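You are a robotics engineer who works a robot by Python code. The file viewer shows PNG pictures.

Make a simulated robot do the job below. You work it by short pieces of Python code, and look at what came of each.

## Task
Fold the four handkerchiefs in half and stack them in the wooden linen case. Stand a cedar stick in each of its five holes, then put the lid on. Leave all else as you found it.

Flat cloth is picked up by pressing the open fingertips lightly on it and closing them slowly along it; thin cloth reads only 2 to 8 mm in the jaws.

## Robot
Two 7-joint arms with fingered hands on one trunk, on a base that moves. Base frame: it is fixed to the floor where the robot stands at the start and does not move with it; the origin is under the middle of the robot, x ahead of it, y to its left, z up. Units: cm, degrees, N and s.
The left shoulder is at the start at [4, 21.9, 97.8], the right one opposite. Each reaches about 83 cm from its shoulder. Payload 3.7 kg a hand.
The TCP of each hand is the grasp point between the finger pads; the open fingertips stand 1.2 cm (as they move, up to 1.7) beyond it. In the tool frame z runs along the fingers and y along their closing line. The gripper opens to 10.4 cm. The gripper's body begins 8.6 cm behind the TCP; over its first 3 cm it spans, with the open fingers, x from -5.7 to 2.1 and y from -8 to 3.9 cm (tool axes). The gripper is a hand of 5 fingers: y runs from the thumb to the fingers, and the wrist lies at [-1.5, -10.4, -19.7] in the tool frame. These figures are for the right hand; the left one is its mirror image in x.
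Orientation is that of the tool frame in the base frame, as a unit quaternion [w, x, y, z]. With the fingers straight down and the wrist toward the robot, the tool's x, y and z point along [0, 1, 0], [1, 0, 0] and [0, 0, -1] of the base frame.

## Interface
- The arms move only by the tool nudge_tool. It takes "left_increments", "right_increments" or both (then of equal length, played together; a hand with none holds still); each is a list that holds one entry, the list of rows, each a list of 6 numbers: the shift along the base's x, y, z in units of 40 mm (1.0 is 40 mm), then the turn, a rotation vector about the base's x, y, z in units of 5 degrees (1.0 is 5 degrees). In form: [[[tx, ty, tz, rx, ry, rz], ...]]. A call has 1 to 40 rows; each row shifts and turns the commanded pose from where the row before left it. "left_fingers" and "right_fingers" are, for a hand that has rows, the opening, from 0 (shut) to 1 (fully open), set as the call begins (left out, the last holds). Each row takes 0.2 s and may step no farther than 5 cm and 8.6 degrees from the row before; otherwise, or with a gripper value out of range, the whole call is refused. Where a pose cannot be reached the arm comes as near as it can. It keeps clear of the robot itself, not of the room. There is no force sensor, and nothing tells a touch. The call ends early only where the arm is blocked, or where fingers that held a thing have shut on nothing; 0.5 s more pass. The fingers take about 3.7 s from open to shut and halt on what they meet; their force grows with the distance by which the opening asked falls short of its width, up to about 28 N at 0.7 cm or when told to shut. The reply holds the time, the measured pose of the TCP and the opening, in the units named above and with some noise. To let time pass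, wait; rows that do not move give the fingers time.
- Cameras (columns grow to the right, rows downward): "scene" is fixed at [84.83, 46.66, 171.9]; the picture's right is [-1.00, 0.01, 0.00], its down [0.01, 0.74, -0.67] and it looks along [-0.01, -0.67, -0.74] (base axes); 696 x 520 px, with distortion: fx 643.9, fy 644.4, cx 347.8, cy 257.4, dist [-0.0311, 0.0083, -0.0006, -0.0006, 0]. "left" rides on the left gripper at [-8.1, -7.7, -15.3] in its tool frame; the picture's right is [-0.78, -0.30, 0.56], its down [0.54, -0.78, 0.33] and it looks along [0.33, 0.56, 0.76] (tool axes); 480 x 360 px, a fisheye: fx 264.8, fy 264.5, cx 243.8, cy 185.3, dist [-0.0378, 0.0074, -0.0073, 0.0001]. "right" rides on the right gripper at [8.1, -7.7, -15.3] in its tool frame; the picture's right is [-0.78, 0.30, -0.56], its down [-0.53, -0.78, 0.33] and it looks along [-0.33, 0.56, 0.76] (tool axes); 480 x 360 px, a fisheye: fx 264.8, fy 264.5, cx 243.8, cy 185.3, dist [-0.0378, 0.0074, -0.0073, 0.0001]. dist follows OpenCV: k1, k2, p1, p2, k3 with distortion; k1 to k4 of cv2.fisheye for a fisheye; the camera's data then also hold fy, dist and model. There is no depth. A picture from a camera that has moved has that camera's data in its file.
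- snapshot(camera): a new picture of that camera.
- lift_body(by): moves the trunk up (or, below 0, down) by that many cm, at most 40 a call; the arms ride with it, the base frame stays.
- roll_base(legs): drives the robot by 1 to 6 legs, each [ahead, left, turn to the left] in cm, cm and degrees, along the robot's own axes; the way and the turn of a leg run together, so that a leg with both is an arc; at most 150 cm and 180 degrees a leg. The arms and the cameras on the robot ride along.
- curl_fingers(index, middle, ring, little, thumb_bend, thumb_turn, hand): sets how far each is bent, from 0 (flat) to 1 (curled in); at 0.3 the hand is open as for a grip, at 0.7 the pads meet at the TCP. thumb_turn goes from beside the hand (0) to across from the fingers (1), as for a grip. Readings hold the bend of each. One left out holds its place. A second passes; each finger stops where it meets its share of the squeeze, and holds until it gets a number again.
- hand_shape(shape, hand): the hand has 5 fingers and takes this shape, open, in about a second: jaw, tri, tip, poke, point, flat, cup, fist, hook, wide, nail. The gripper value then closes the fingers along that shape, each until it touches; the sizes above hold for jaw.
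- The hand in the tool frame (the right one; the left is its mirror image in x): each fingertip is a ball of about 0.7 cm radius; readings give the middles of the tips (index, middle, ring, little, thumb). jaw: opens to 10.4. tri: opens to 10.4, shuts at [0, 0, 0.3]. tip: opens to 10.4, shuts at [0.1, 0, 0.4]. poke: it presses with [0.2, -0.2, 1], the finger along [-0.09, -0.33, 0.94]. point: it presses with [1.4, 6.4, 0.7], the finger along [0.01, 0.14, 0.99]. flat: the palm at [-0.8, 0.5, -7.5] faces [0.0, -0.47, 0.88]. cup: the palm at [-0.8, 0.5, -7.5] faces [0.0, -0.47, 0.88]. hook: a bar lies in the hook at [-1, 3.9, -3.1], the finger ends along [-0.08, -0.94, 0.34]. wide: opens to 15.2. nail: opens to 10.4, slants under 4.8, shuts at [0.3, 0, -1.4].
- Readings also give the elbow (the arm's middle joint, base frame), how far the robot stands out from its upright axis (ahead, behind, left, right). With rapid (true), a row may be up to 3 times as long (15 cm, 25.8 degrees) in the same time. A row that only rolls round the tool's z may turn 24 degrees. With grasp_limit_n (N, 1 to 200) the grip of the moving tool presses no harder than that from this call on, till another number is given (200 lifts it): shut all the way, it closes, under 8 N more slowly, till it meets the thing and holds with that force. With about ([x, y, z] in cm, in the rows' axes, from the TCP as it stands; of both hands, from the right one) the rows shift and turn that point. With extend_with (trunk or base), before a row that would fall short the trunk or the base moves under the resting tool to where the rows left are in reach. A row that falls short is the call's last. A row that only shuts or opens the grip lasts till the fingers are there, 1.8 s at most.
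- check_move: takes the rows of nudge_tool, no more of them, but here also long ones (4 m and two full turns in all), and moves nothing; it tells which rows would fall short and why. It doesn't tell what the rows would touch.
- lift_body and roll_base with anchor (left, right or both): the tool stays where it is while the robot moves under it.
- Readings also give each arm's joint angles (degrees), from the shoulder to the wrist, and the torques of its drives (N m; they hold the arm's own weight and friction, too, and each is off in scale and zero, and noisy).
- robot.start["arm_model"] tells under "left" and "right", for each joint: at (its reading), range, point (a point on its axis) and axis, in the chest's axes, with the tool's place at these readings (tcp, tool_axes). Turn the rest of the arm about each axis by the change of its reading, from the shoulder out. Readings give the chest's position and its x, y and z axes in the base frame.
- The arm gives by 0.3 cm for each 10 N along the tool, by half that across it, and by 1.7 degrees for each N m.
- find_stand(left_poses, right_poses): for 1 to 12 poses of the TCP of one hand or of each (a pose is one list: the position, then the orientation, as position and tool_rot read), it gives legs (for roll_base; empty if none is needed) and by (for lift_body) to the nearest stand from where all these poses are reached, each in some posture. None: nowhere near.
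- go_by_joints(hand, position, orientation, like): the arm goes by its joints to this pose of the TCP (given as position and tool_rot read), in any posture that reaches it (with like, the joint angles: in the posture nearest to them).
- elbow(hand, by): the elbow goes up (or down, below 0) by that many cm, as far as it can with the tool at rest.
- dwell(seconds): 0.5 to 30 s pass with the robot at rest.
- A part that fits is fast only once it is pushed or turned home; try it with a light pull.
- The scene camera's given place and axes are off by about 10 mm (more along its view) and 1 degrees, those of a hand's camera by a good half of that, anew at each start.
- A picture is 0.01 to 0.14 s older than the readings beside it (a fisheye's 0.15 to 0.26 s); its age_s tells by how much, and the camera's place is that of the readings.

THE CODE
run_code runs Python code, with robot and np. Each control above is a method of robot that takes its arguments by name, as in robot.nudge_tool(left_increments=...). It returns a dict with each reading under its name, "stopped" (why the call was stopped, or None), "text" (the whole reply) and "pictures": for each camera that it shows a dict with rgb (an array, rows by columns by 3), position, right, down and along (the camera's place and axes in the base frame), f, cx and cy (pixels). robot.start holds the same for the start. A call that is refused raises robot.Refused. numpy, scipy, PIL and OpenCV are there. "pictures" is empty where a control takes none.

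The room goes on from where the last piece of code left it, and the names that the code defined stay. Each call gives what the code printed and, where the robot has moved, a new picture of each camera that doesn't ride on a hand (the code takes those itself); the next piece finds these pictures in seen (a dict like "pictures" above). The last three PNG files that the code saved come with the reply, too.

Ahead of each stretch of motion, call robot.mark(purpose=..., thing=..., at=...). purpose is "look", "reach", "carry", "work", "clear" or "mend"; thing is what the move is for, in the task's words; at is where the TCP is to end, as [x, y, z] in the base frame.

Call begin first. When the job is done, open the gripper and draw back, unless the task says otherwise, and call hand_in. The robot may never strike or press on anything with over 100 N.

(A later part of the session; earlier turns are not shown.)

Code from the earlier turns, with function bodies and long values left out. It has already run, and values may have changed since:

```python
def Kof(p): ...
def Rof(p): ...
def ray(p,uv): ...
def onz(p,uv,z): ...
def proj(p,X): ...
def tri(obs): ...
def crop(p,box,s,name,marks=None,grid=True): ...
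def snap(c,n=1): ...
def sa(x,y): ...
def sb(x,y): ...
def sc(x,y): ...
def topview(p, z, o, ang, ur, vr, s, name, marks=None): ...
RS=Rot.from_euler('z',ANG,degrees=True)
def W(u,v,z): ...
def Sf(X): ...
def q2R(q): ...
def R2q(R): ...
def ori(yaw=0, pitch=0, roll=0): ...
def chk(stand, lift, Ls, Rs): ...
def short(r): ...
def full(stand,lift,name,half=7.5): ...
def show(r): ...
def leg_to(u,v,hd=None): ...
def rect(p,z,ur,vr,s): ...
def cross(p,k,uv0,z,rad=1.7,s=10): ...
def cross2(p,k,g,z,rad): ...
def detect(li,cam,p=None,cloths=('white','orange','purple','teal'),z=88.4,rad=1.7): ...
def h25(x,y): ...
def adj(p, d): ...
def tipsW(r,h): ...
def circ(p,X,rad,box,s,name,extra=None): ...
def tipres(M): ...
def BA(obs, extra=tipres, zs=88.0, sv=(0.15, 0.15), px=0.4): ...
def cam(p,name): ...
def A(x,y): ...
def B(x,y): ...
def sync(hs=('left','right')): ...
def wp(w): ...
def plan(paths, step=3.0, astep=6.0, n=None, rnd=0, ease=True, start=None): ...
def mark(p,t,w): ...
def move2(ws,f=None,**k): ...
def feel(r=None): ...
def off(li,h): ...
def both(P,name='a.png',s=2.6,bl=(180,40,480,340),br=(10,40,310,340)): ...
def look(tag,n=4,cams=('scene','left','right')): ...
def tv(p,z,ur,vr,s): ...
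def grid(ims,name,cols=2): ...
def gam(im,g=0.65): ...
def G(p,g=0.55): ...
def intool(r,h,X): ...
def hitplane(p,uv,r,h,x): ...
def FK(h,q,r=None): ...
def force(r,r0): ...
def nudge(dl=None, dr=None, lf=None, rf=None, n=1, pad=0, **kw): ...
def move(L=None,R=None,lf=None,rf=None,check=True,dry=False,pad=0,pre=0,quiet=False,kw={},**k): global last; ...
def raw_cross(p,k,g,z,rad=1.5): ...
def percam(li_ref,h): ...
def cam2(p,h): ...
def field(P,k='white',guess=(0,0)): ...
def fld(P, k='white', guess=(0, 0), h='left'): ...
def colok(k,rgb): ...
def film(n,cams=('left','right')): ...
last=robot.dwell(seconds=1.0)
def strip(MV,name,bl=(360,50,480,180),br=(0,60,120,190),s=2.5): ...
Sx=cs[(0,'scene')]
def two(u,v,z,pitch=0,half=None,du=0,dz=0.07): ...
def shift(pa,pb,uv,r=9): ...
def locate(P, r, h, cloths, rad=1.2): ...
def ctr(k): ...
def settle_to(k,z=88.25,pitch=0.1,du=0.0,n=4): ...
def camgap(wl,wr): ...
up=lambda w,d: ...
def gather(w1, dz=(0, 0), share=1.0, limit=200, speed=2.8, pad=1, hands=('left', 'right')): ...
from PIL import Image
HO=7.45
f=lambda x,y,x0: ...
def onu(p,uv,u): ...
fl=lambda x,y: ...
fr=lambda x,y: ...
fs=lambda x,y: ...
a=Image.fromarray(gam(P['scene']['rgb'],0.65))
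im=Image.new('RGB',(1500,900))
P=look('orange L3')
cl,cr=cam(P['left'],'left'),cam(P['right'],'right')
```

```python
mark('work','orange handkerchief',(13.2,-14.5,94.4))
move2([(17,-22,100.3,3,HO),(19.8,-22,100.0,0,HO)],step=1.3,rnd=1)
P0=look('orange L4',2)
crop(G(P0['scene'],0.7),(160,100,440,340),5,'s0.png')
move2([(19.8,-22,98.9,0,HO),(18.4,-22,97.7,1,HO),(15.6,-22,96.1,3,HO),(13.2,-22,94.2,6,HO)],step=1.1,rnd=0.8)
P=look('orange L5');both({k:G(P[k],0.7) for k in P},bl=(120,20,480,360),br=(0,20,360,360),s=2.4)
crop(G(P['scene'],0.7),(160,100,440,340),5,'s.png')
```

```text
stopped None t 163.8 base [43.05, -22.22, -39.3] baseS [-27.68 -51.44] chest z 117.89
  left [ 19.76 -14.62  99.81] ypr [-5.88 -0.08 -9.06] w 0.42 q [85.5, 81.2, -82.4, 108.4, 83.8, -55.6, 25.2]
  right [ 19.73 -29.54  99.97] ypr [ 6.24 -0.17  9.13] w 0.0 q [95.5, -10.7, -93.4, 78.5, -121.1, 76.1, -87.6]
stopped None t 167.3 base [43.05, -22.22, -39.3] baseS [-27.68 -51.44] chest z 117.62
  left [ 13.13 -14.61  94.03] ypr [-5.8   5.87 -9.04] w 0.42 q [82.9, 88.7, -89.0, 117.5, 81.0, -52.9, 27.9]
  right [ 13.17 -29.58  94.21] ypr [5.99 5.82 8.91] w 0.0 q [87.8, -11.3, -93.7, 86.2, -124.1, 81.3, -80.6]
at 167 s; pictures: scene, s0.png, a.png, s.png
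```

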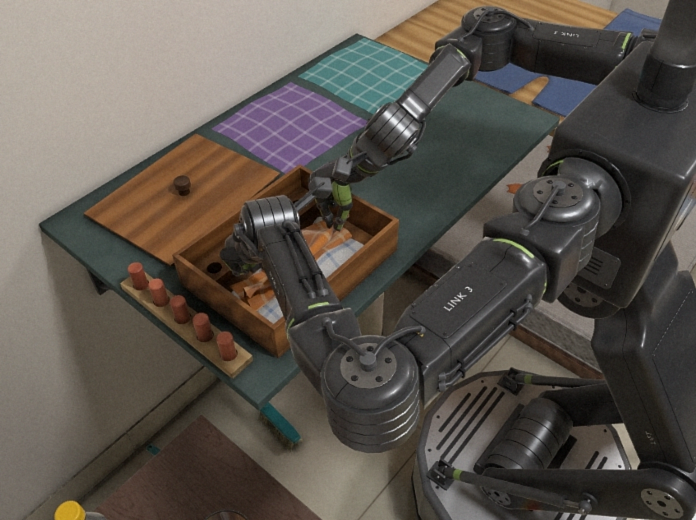

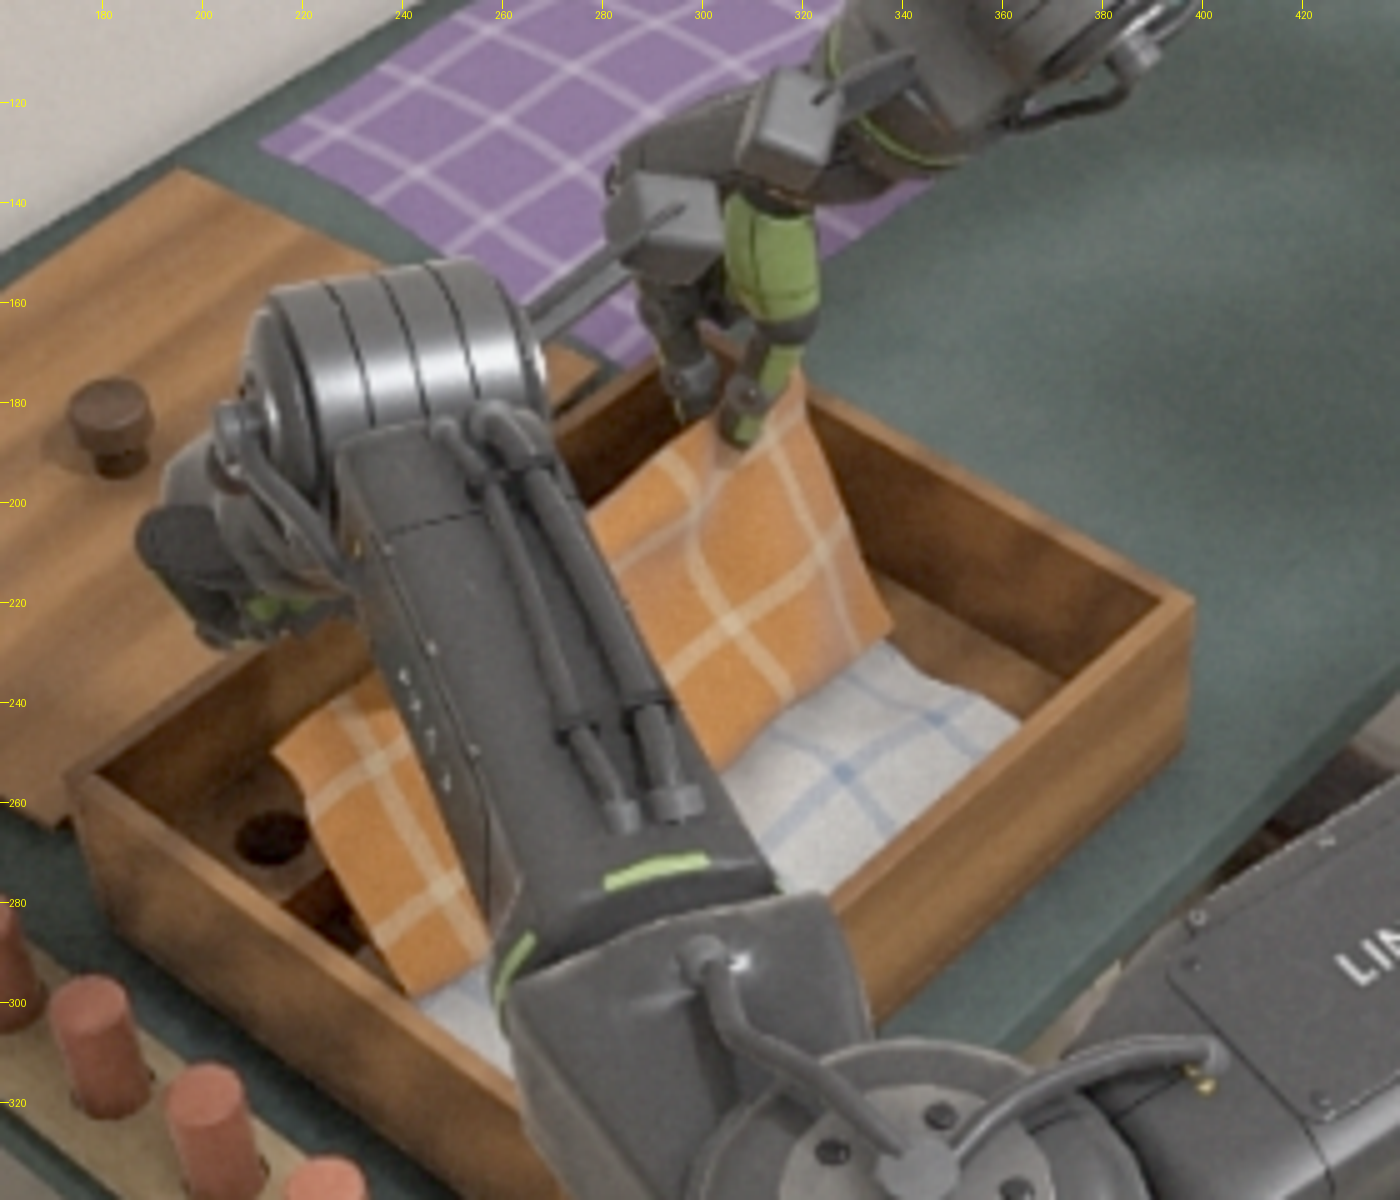

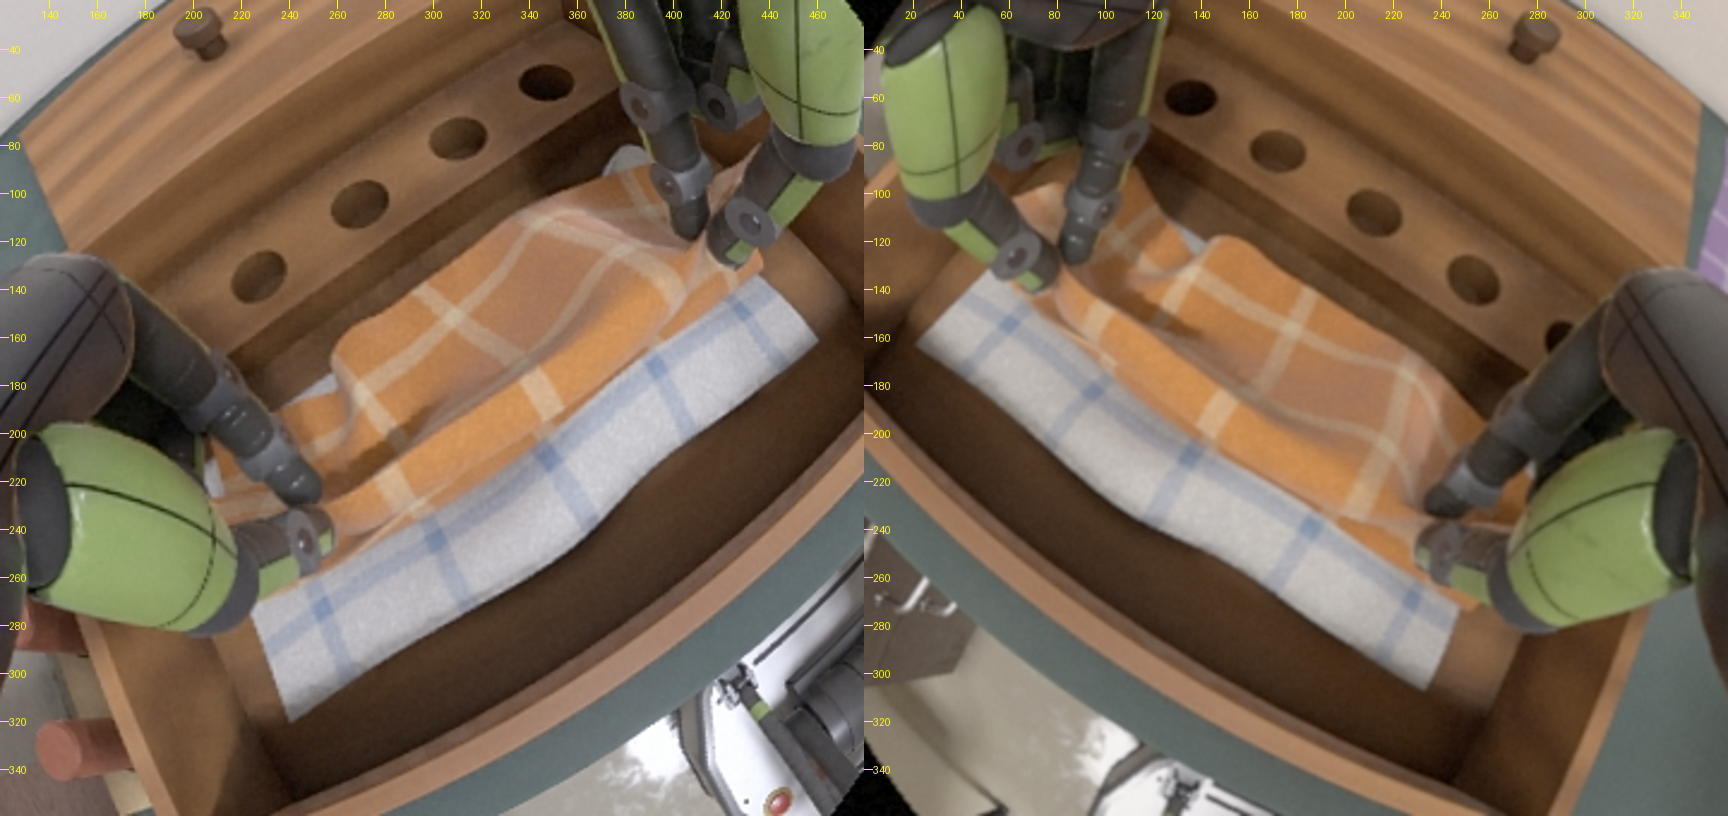

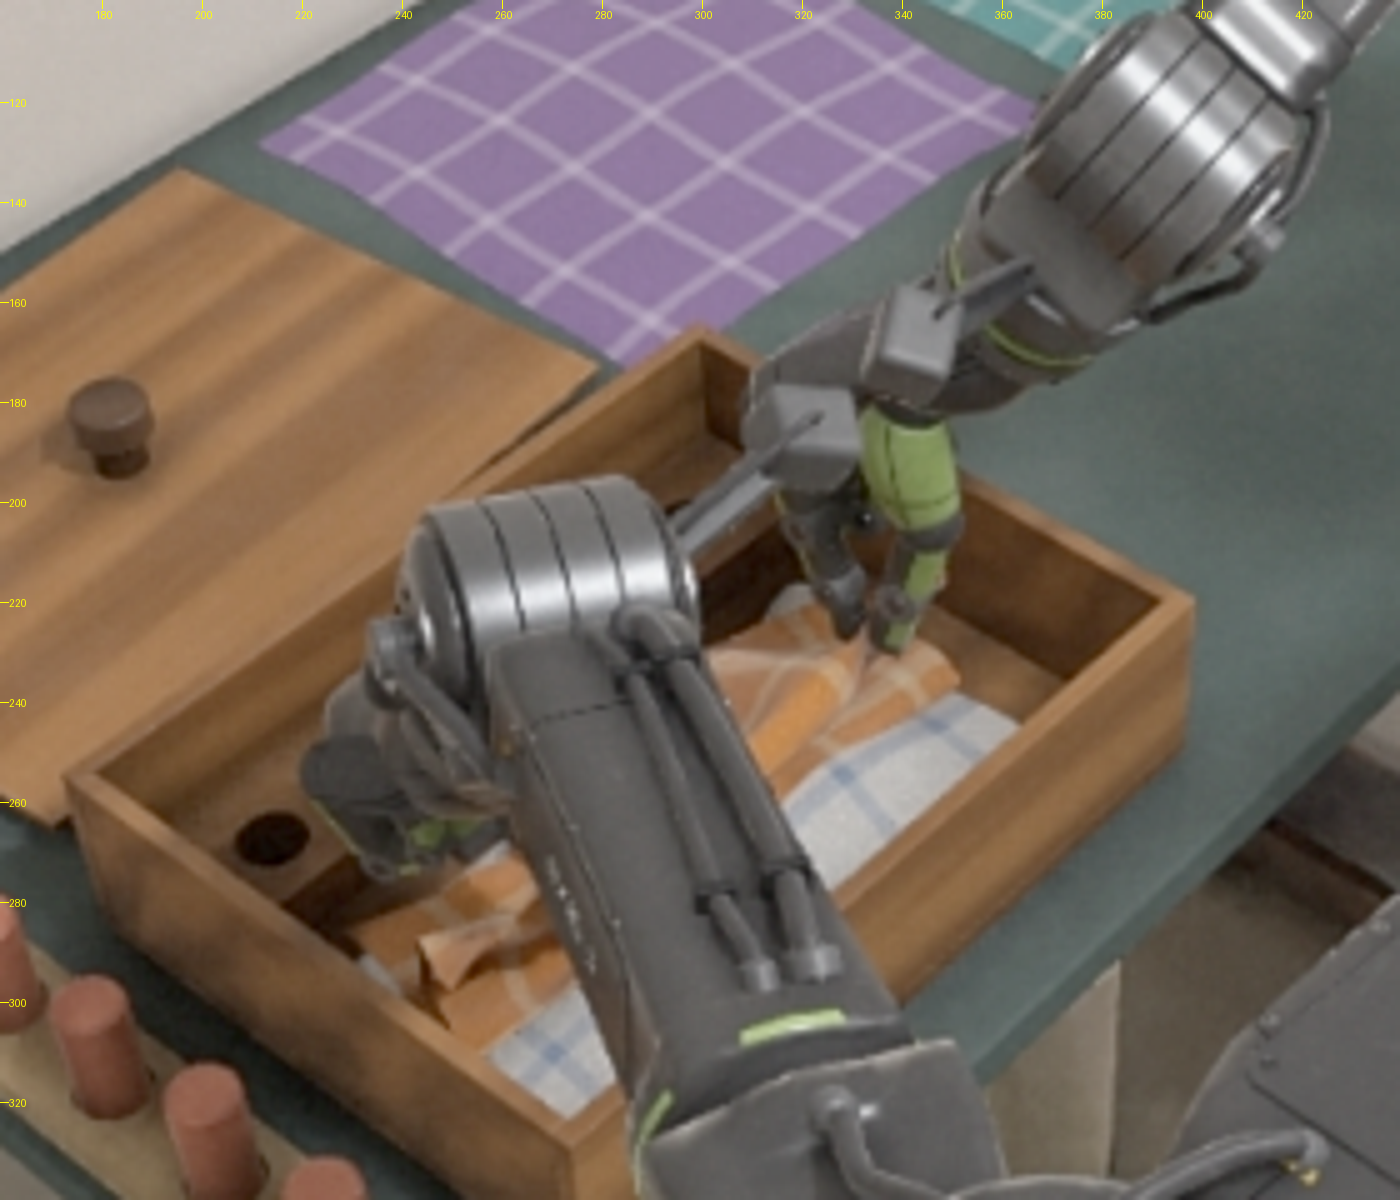

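```python
P=look('orange L6',6)
crop(G(P['left'],0.7),(200,70,450,290),5,'l.png'); crop(G(P['right'],0.7),(30,70,280,290),5,'r.png')
a=Image.fromarray(gam(P['scene']['rgb'],0.65))
im=Image.new('RGB',(1600,800));im.paste(a.crop((220,255,290,325)).resize((800,800),Image.LANCZOS),(0,0));im.paste(a.crop((290,200,360,270)).resize((800,800),Image.LANCZOS),(800,0));im.save('s.png')
```

```text
at 167 s; pictures: l.png, r.png, s.png
```

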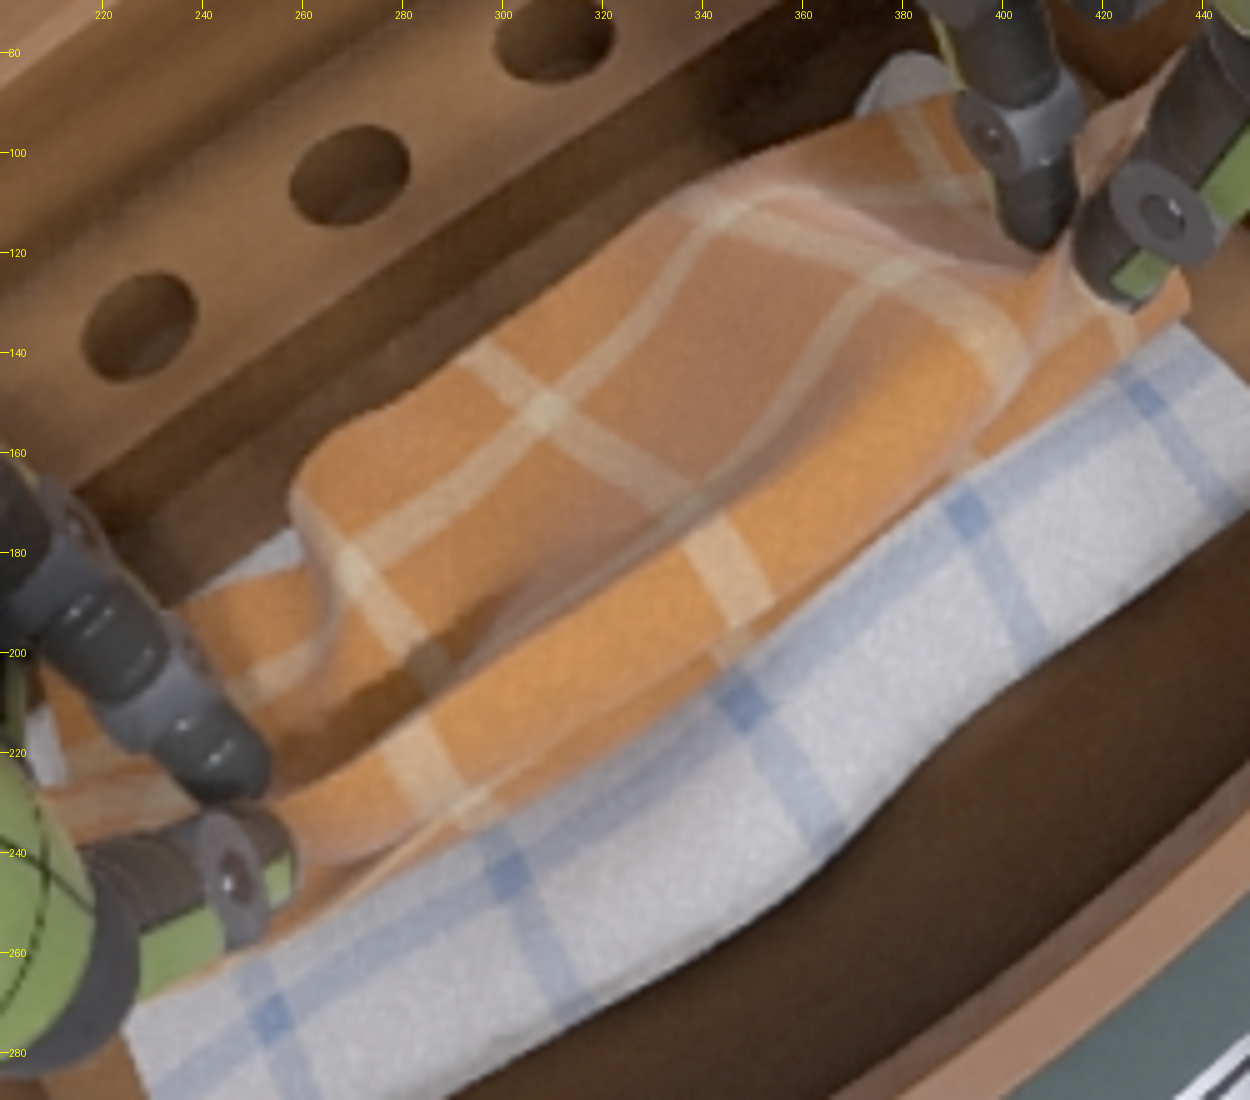

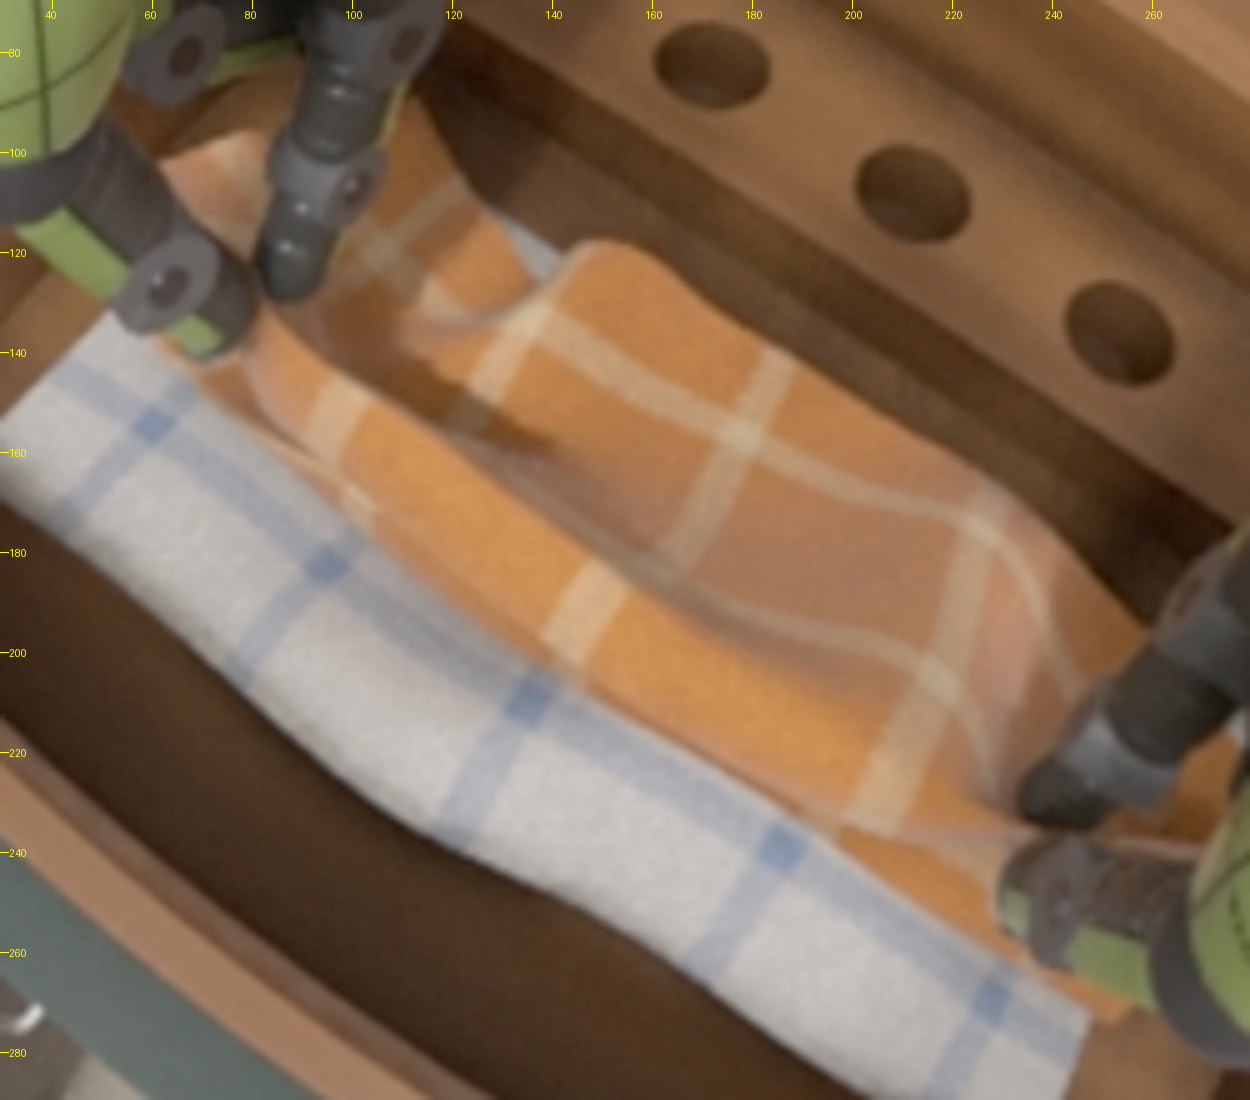

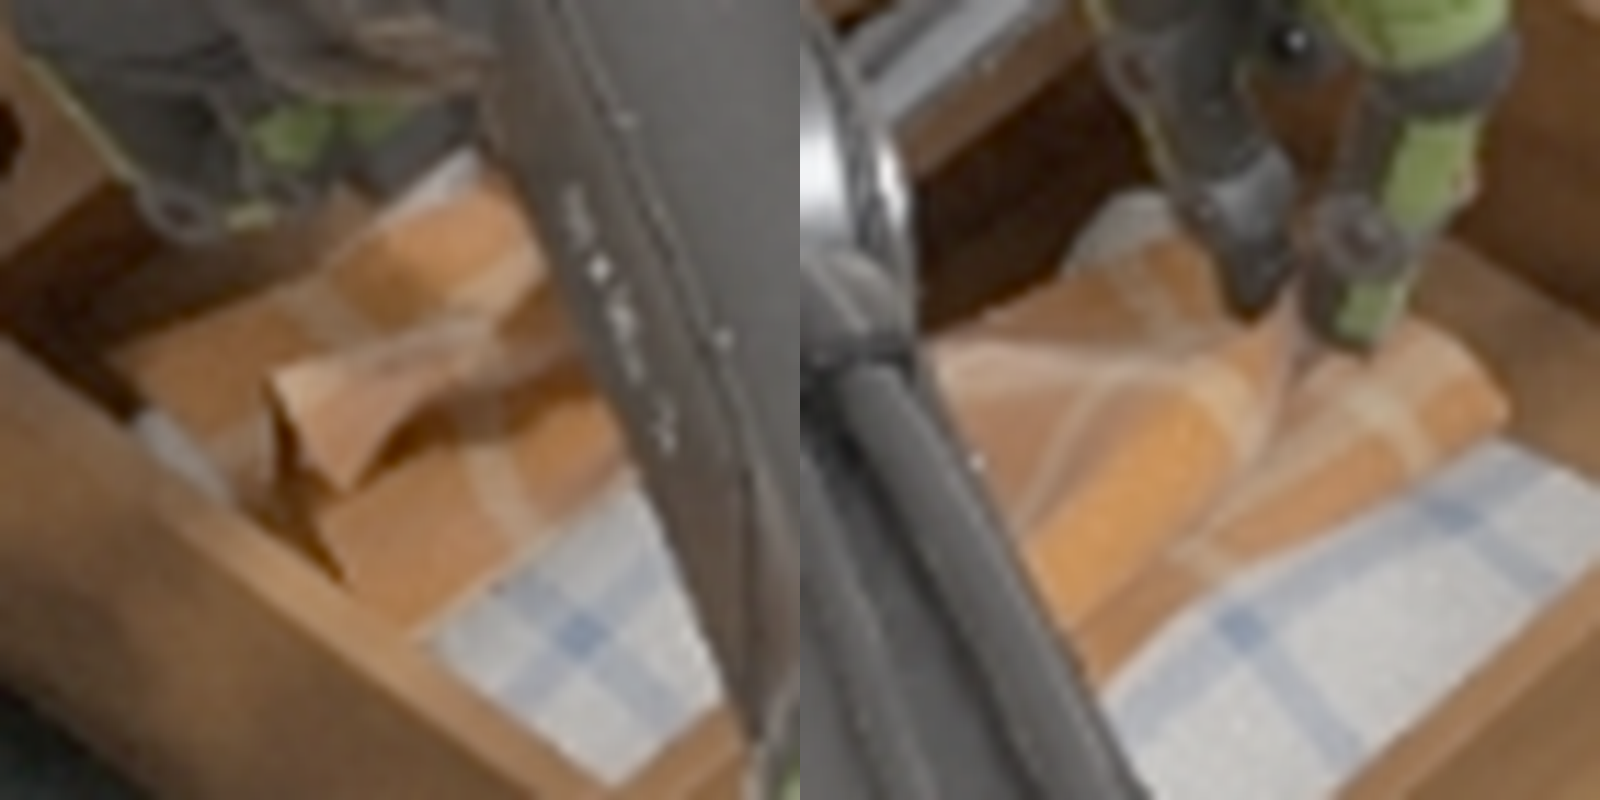

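```python
cl,cr=cam(P['left'],'left'),cam(P['right'],'right')
f=lambda x,y,x0:(x0+x/5-.5,70+y/5-.5)
for nm,a,b in (('hem L',(300,490),(575,248)),('hem M',(475,348),(778,352)),('hem R',(670,200),(990,487)),
               ('+10 L',(355,568),(528,322)),('+10 M',(543,412),(748,437)),('+10 R',(720,218),(978,530)),
               ('+5 M',(680,510),(668,575)),('+5 R',(885,272),(935,680)),
               ('0 L',(440,812),(322,450)),('0 M',(752,612),(562,648)),('0 R',(1005,390),(875,825)),
               ('-5 L',(480,797),(355,492)),('edge M',(735,665),(565,675)),('edge R',(965,465),(830,830)),
               ('w',(742,708),(527,703)),('w',(508,877),(327,565)),('w',(965,518),(780,852))):
    X,e=tri([(cl,f(*a,200)),(cr,f(*b,30))]);print(nm,Sf(X),e)
```

```text
hem L [ 18.3  -17.56  90.88] [0.15, 0.15]
hem M [ 19.81 -21.55  89.12] [0.07, 0.07]
hem R [ 20.27 -26.51  88.7 ] [0.11, 0.11]
+10 L [ 16.98 -17.55  89.96] [0.13, 0.13]
+10 M [ 18.54 -21.96  87.92] [0.07, 0.07]
+10 R [ 18.78 -26.67  89.61] [0.1, 0.1]
+5 M [ 14.42 -22.51  90.19] [0.11, 0.11]
+5 R [ 14.6  -27.03  92.5 ] [0.15, 0.15]
0 L [ 12.09 -16.9   91.87] [0.04, 0.04]
0 M [ 11.68 -22.08  92.55] [0.1, 0.1]
0 R [ 12.21 -27.42  91.97] [0.1, 0.1]
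-5 L [ 12.23 -17.39  90.71] [0.09, 0.09]
edge M [ 12.2  -21.9   88.94] [0.04, 0.04]
edge R [ 12.51 -27.2   89.04] [0.08, 0.08]
w [ 11.5  -21.6   88.81] [0.1, 0.1]
w [ 11.59 -16.78  87.7 ] [0.09, 0.09]
w [ 11.8  -26.67  88.79] [0.12, 0.12]
at 167 s; pictures: none, as the robot has not moved
```

```python
mark('mend','orange handkerchief',(11.6,-14.5,96.6))
move2([(13.4,-22,97.0,9,HO),(13.0,-22,98.0,11,HO),(11.6,-22,96.8,14,HO)],step=1.1,rnd=0.5)
P=look('orange L7');both({k:G(P[k],0.7) for k in P},bl=(120,20,480,360),br=(0,20,360,360),s=2.4)
crop(G(P['scene'],0.7),(180,140,420,340),5,'s.png')
```

```text
stopped None t 169.0 base [43.05, -22.22, -39.3] baseS [-27.68 -51.44] chest z 117.62
  left [ 11.53 -14.58  96.67] ypr [-6.05 13.56 -9.12] w 0.42 q [85.9, 86.7, -84.9, 115.8, 87.9, -66.3, 26.6]
  right [ 11.53 -29.49  96.78] ypr [ 6.04 13.93  8.68] w 0.0 q [89.3, -11.9, -88.4, 83.1, -114.3, 84.3, -85.5]
at 169 s; pictures: scene, a.png, s.png
```

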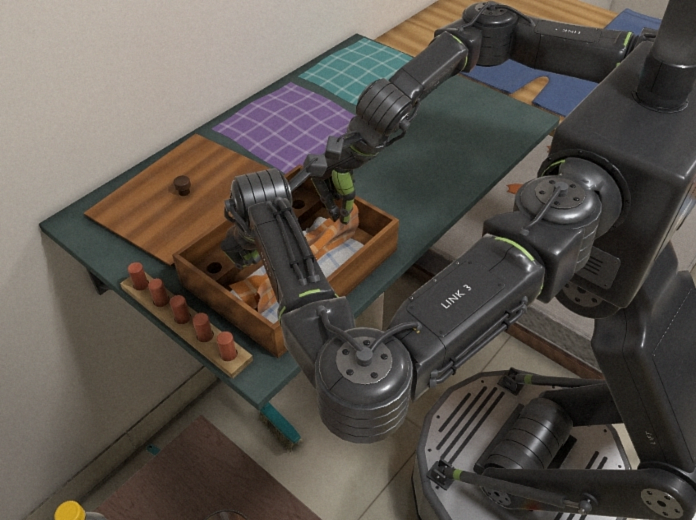

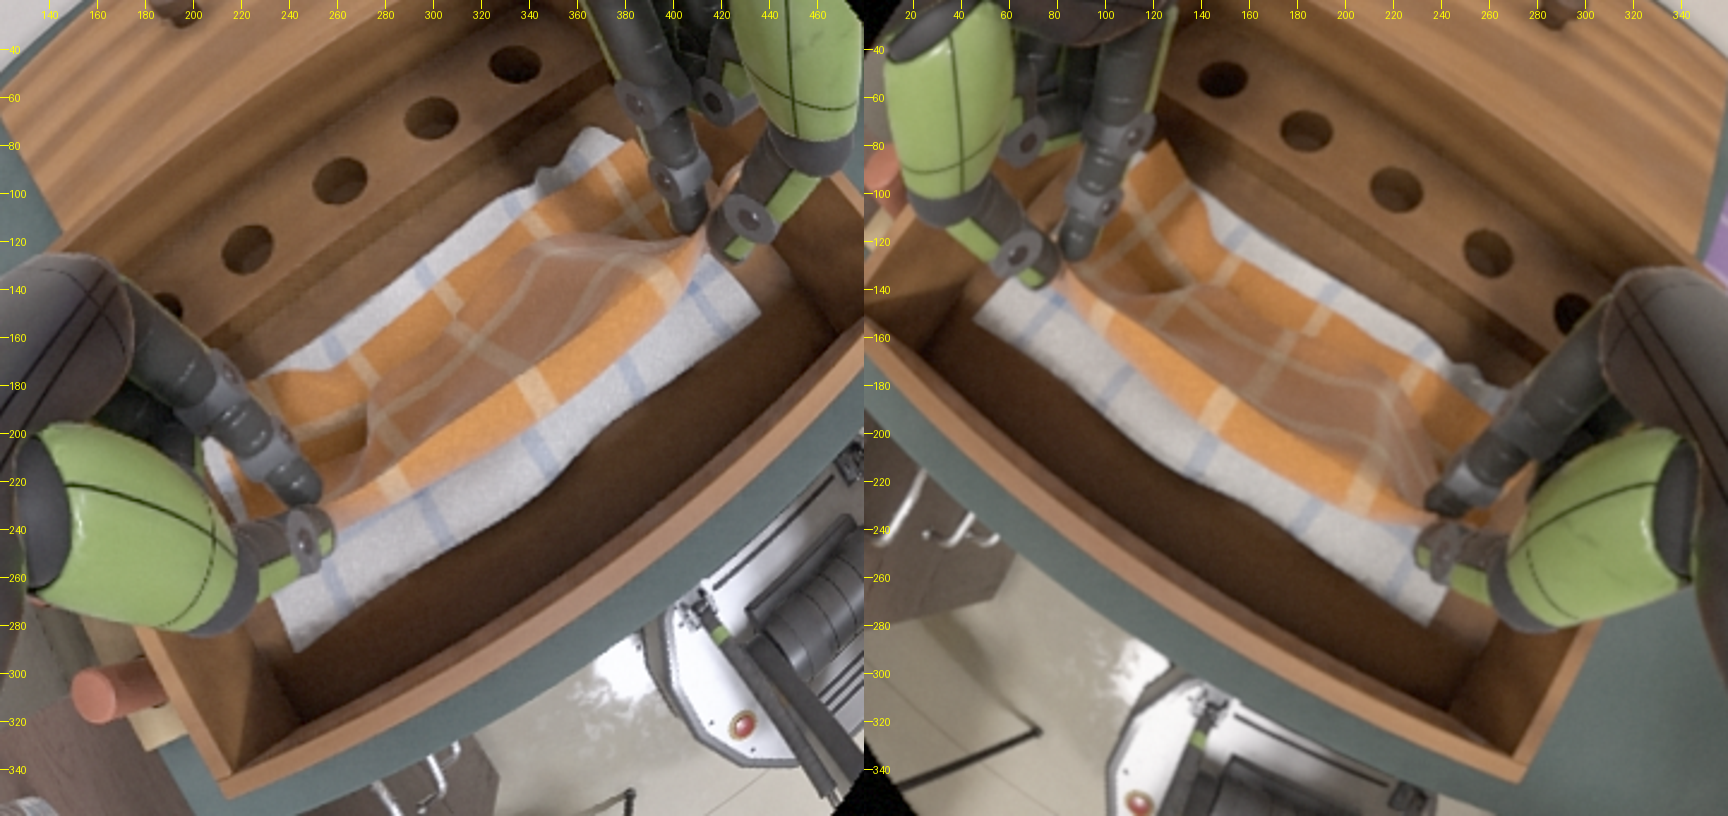

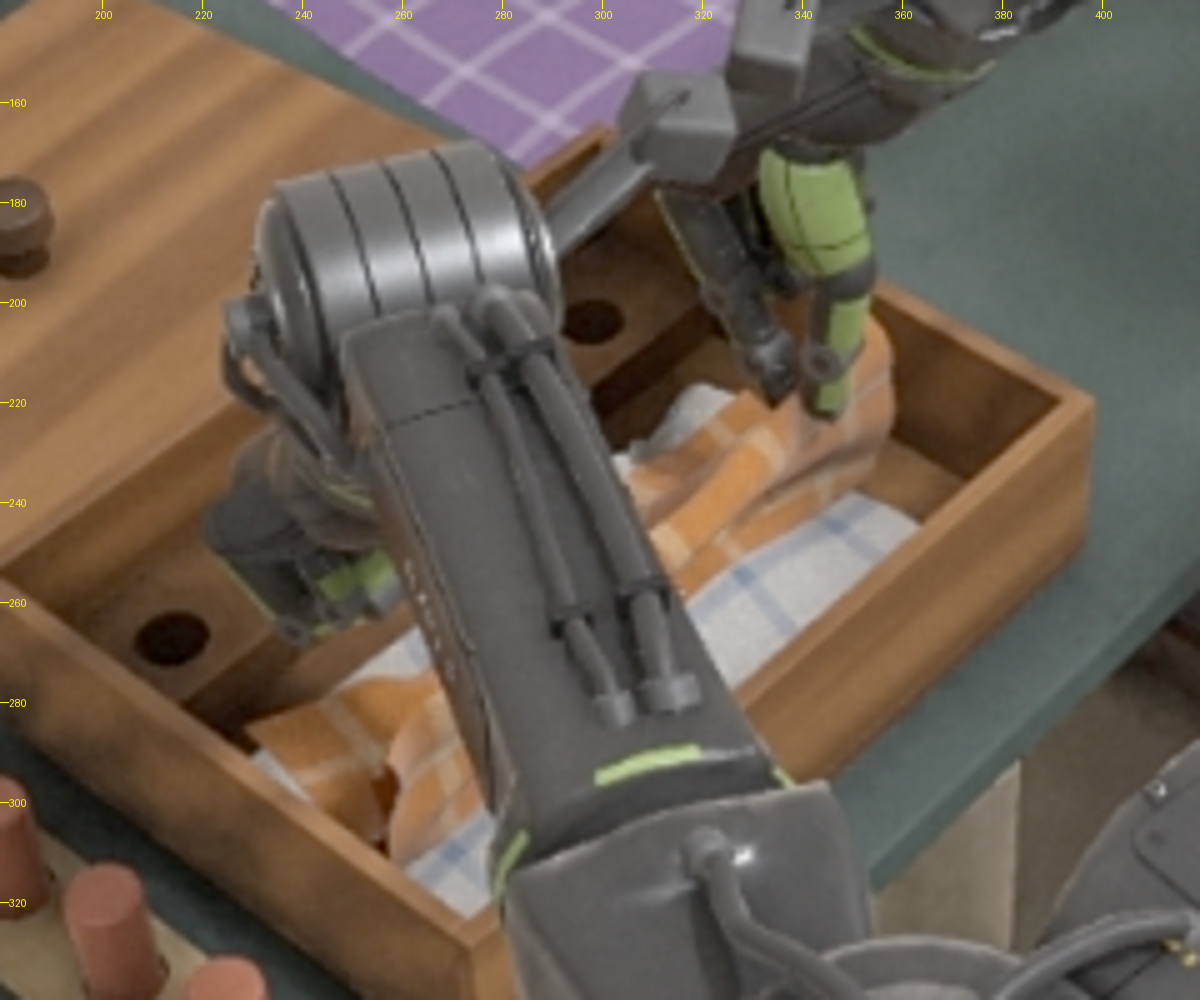

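```python
print(last['clock'])
P=look('orange L8',6)
crop(G(P['left'],0.7),(200,60,450,280),5,'l.png'); crop(G(P['right'],0.7),(30,60,280,280),5,'r.png')
a=Image.fromarray(gam(P['scene']['rgb'],0.65))
im=Image.new('RGB',(1600,800));im.paste(a.crop((220,255,290,325)).resize((800,800),Image.LANCZOS),(0,0));im.paste(a.crop((298,195,368,265)).resize((800,800),Image.LANCZOS),(800,0));im.save('s.png')
```

```text
169.0
at 169 s; pictures: l.png, r.png, s.png
```

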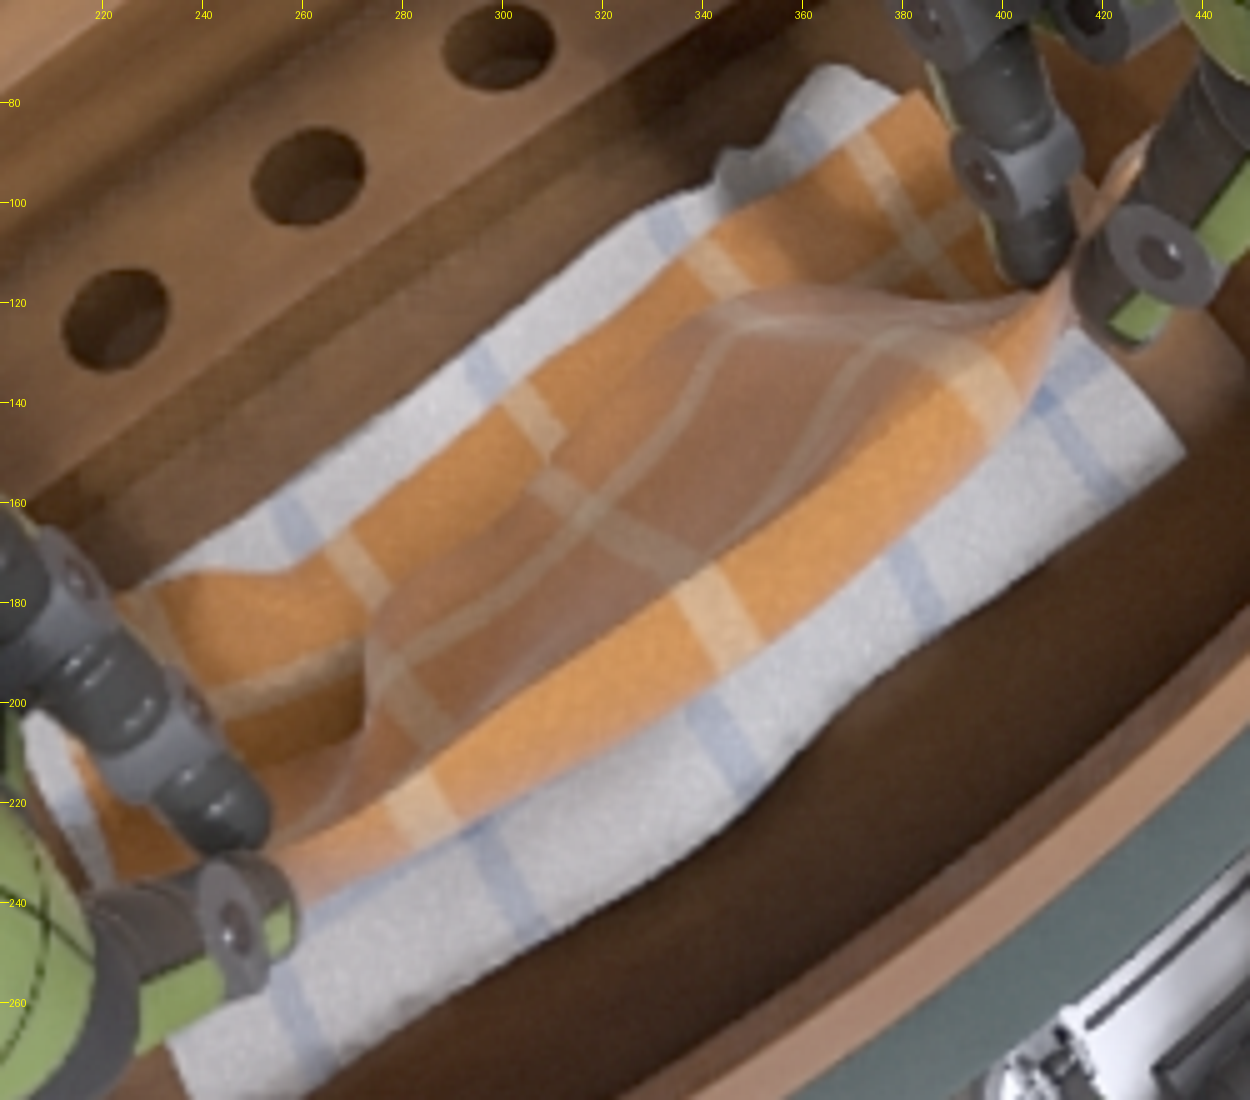

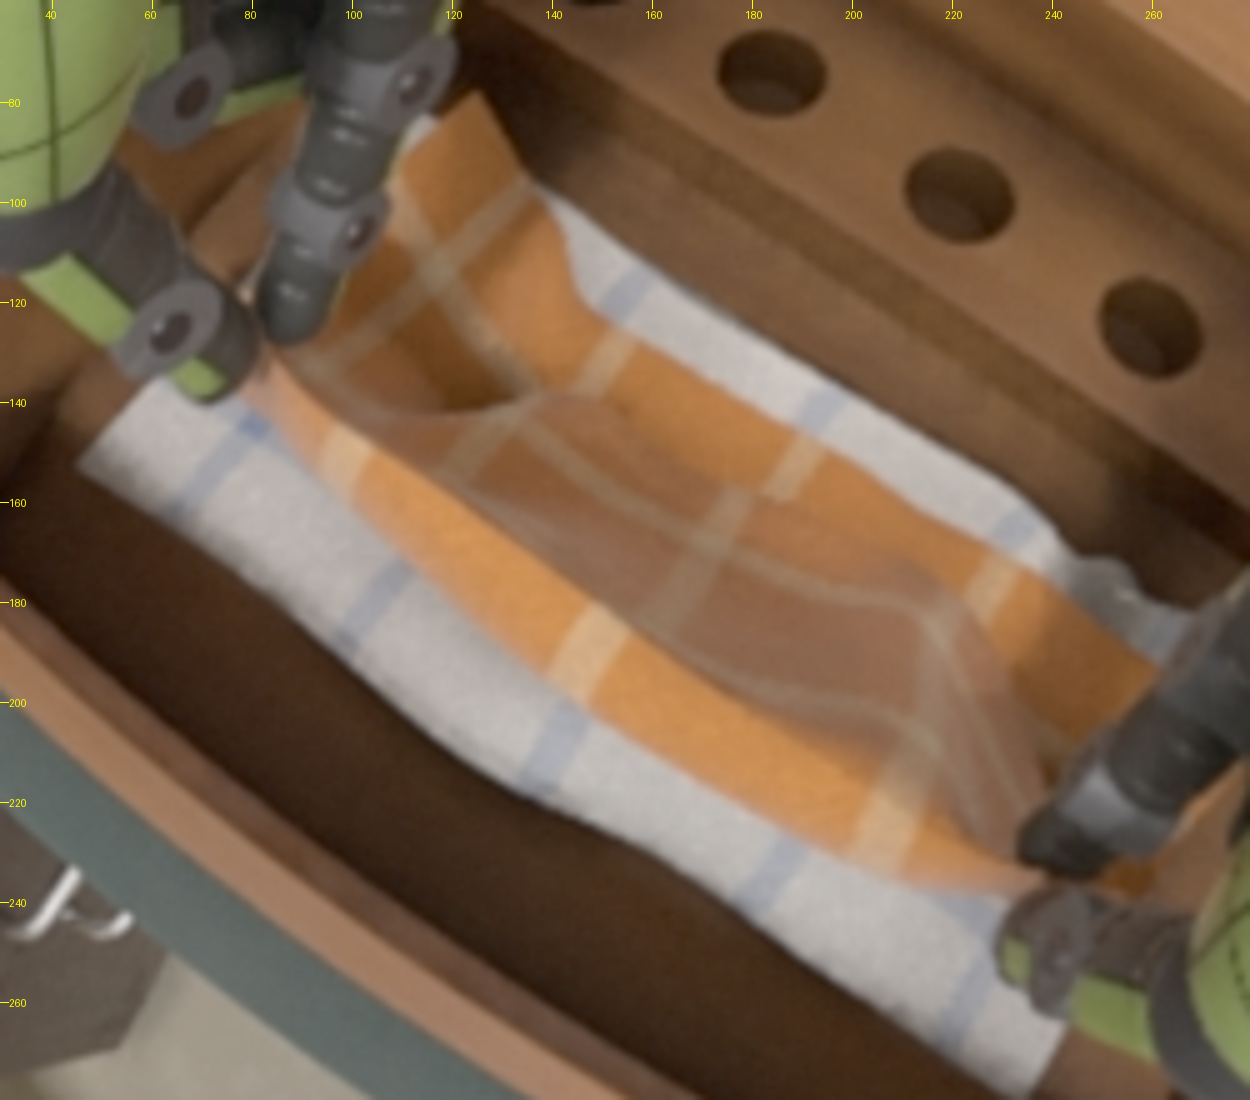

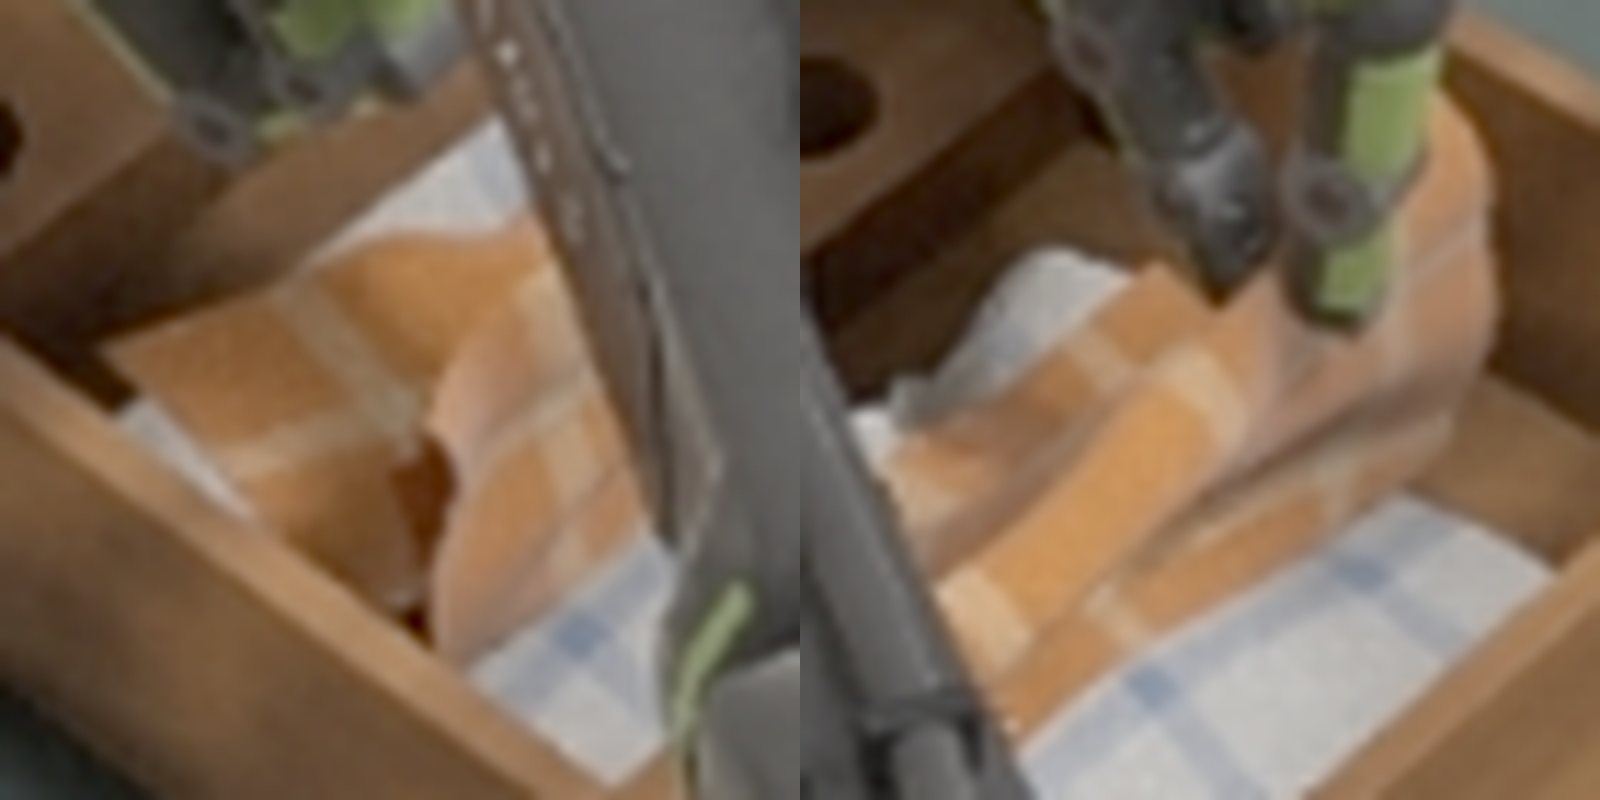

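```python
cl,cr=cam(P['left'],'left'),cam(P['right'],'right')
f=lambda x,y,x0:(x0+x/5-.5,60+y/5-.5)
fs2=lambda x,y:(298+(x-800)/800*70-.5,195+y/800*70-.5)
for nm,a,b in (('N hem L',(338,538),(625,335)),('N hem M',(515,392),(812,445)),('N hem R',(695,248),(1005,562)),
               ('F hem M',(538,478),(742,492)),('F hem R',(700,315),(925,580)),
               ('+10 L',(392,665),(508,420)),('+10 M',(590,515),(718,548)),('+10 R',(745,322),(930,620)),
               ('+5 R',(890,338),(920,735)),
               ('0 L',(430,835),(335,490)),('0 M',(745,660),(568,695)),('0 R',(1005,420),(875,865))):
    X,e=tri([(cl,f(*a,200)),(cr,f(*b,30))]);print(nm,Sf(X),e)
print('N corner R',Sf(onz(cl,f(920,92,200),88.8)[0]),'L',Sf(onz(cr,f(478,92,30),88.8)[0]))
def onv(p,uv,v):
    d=RS.inv().apply(ray(p,uv)[0]);o=Sf(p['position']);return o+d*(v-o[1])/d[1]
for px,v in(((1100,600),-27.2),((1135,640),-27.2),((1345,470),-32),((1335,520),-32)):print(onv(Sx,fs2(*px),v))
```

```text
N hem L [ 17.61 -17.77  88.65] [0.13, 0.13]
N hem M [ 18.03 -22.44  88.49] [0.14, 0.14]
N hem R [ 17.94 -27.14  89.4 ] [0.14, 0.14]
F hem M [ 16.44 -21.78  87.99] [0.12, 0.12]
F hem R [ 16.13 -25.86  90.82] [0.15, 0.15]
+10 L [ 14.15 -17.45  90.54] [0.18, 0.18]
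+10 M [ 14.95 -22.11  88.63] [0.13, 0.13]
+10 R [ 15.37 -26.32  91.24] [0.14, 0.14]
+5 R [ 12.47 -26.8   95.  ] [0.12, 0.12]
0 L [ 10.52 -16.92  94.45] [0.17, 0.17]
0 M [  9.98 -22.03  94.89] [0.12, 0.12]
0 R [ 10.32 -27.14  95.62] [0.13, 0.13]
N corner R [ 18.34 -34.09  88.8 ] L [ 20.25 -11.1   88.8 ]
[ 13.3  -27.2   90.05]
[ 12.6  -27.2   89.64]
[ 12.48 -32.    89.73]
[ 12.71 -32.    88.46]
at 169 s; pictures: none, as the robot has not moved
```

```python
mark('work','orange handkerchief',(9.3,-14.5,92.0))
move2([(9.0,-22,95.2,19,HO),(8.7,-22,93.6,21,HO),(9.3,-22,92.0,21,HO)],step=1.0,rnd=0.6)
P=look('orange L9');both({k:G(P[k],0.7) for k in P},bl=(120,20,480,360),br=(0,20,360,360),s=2.4)
crop(G(P['scene'],0.7),(200,180,420,360),5,'s.png')
```

```text
stopped None t 171.2 base [43.05, -22.22, -39.3] baseS [-27.68 -51.44] chest z 117.62
  left [  9.26 -14.61  91.84] ypr [-6.11 20.79 -9.46] w 0.42 q [80.7, 85.4, -87.8, 114.8, 86.9, -65.8, 27.0]
  right [  9.3  -29.56  91.97] ypr [ 6.01 20.8   8.96] w 0.0 q [83.8, -12.1, -91.0, 81.6, -112.5, 81.9, -85.7]
at 171 s; pictures: scene, a.png, s.png
```

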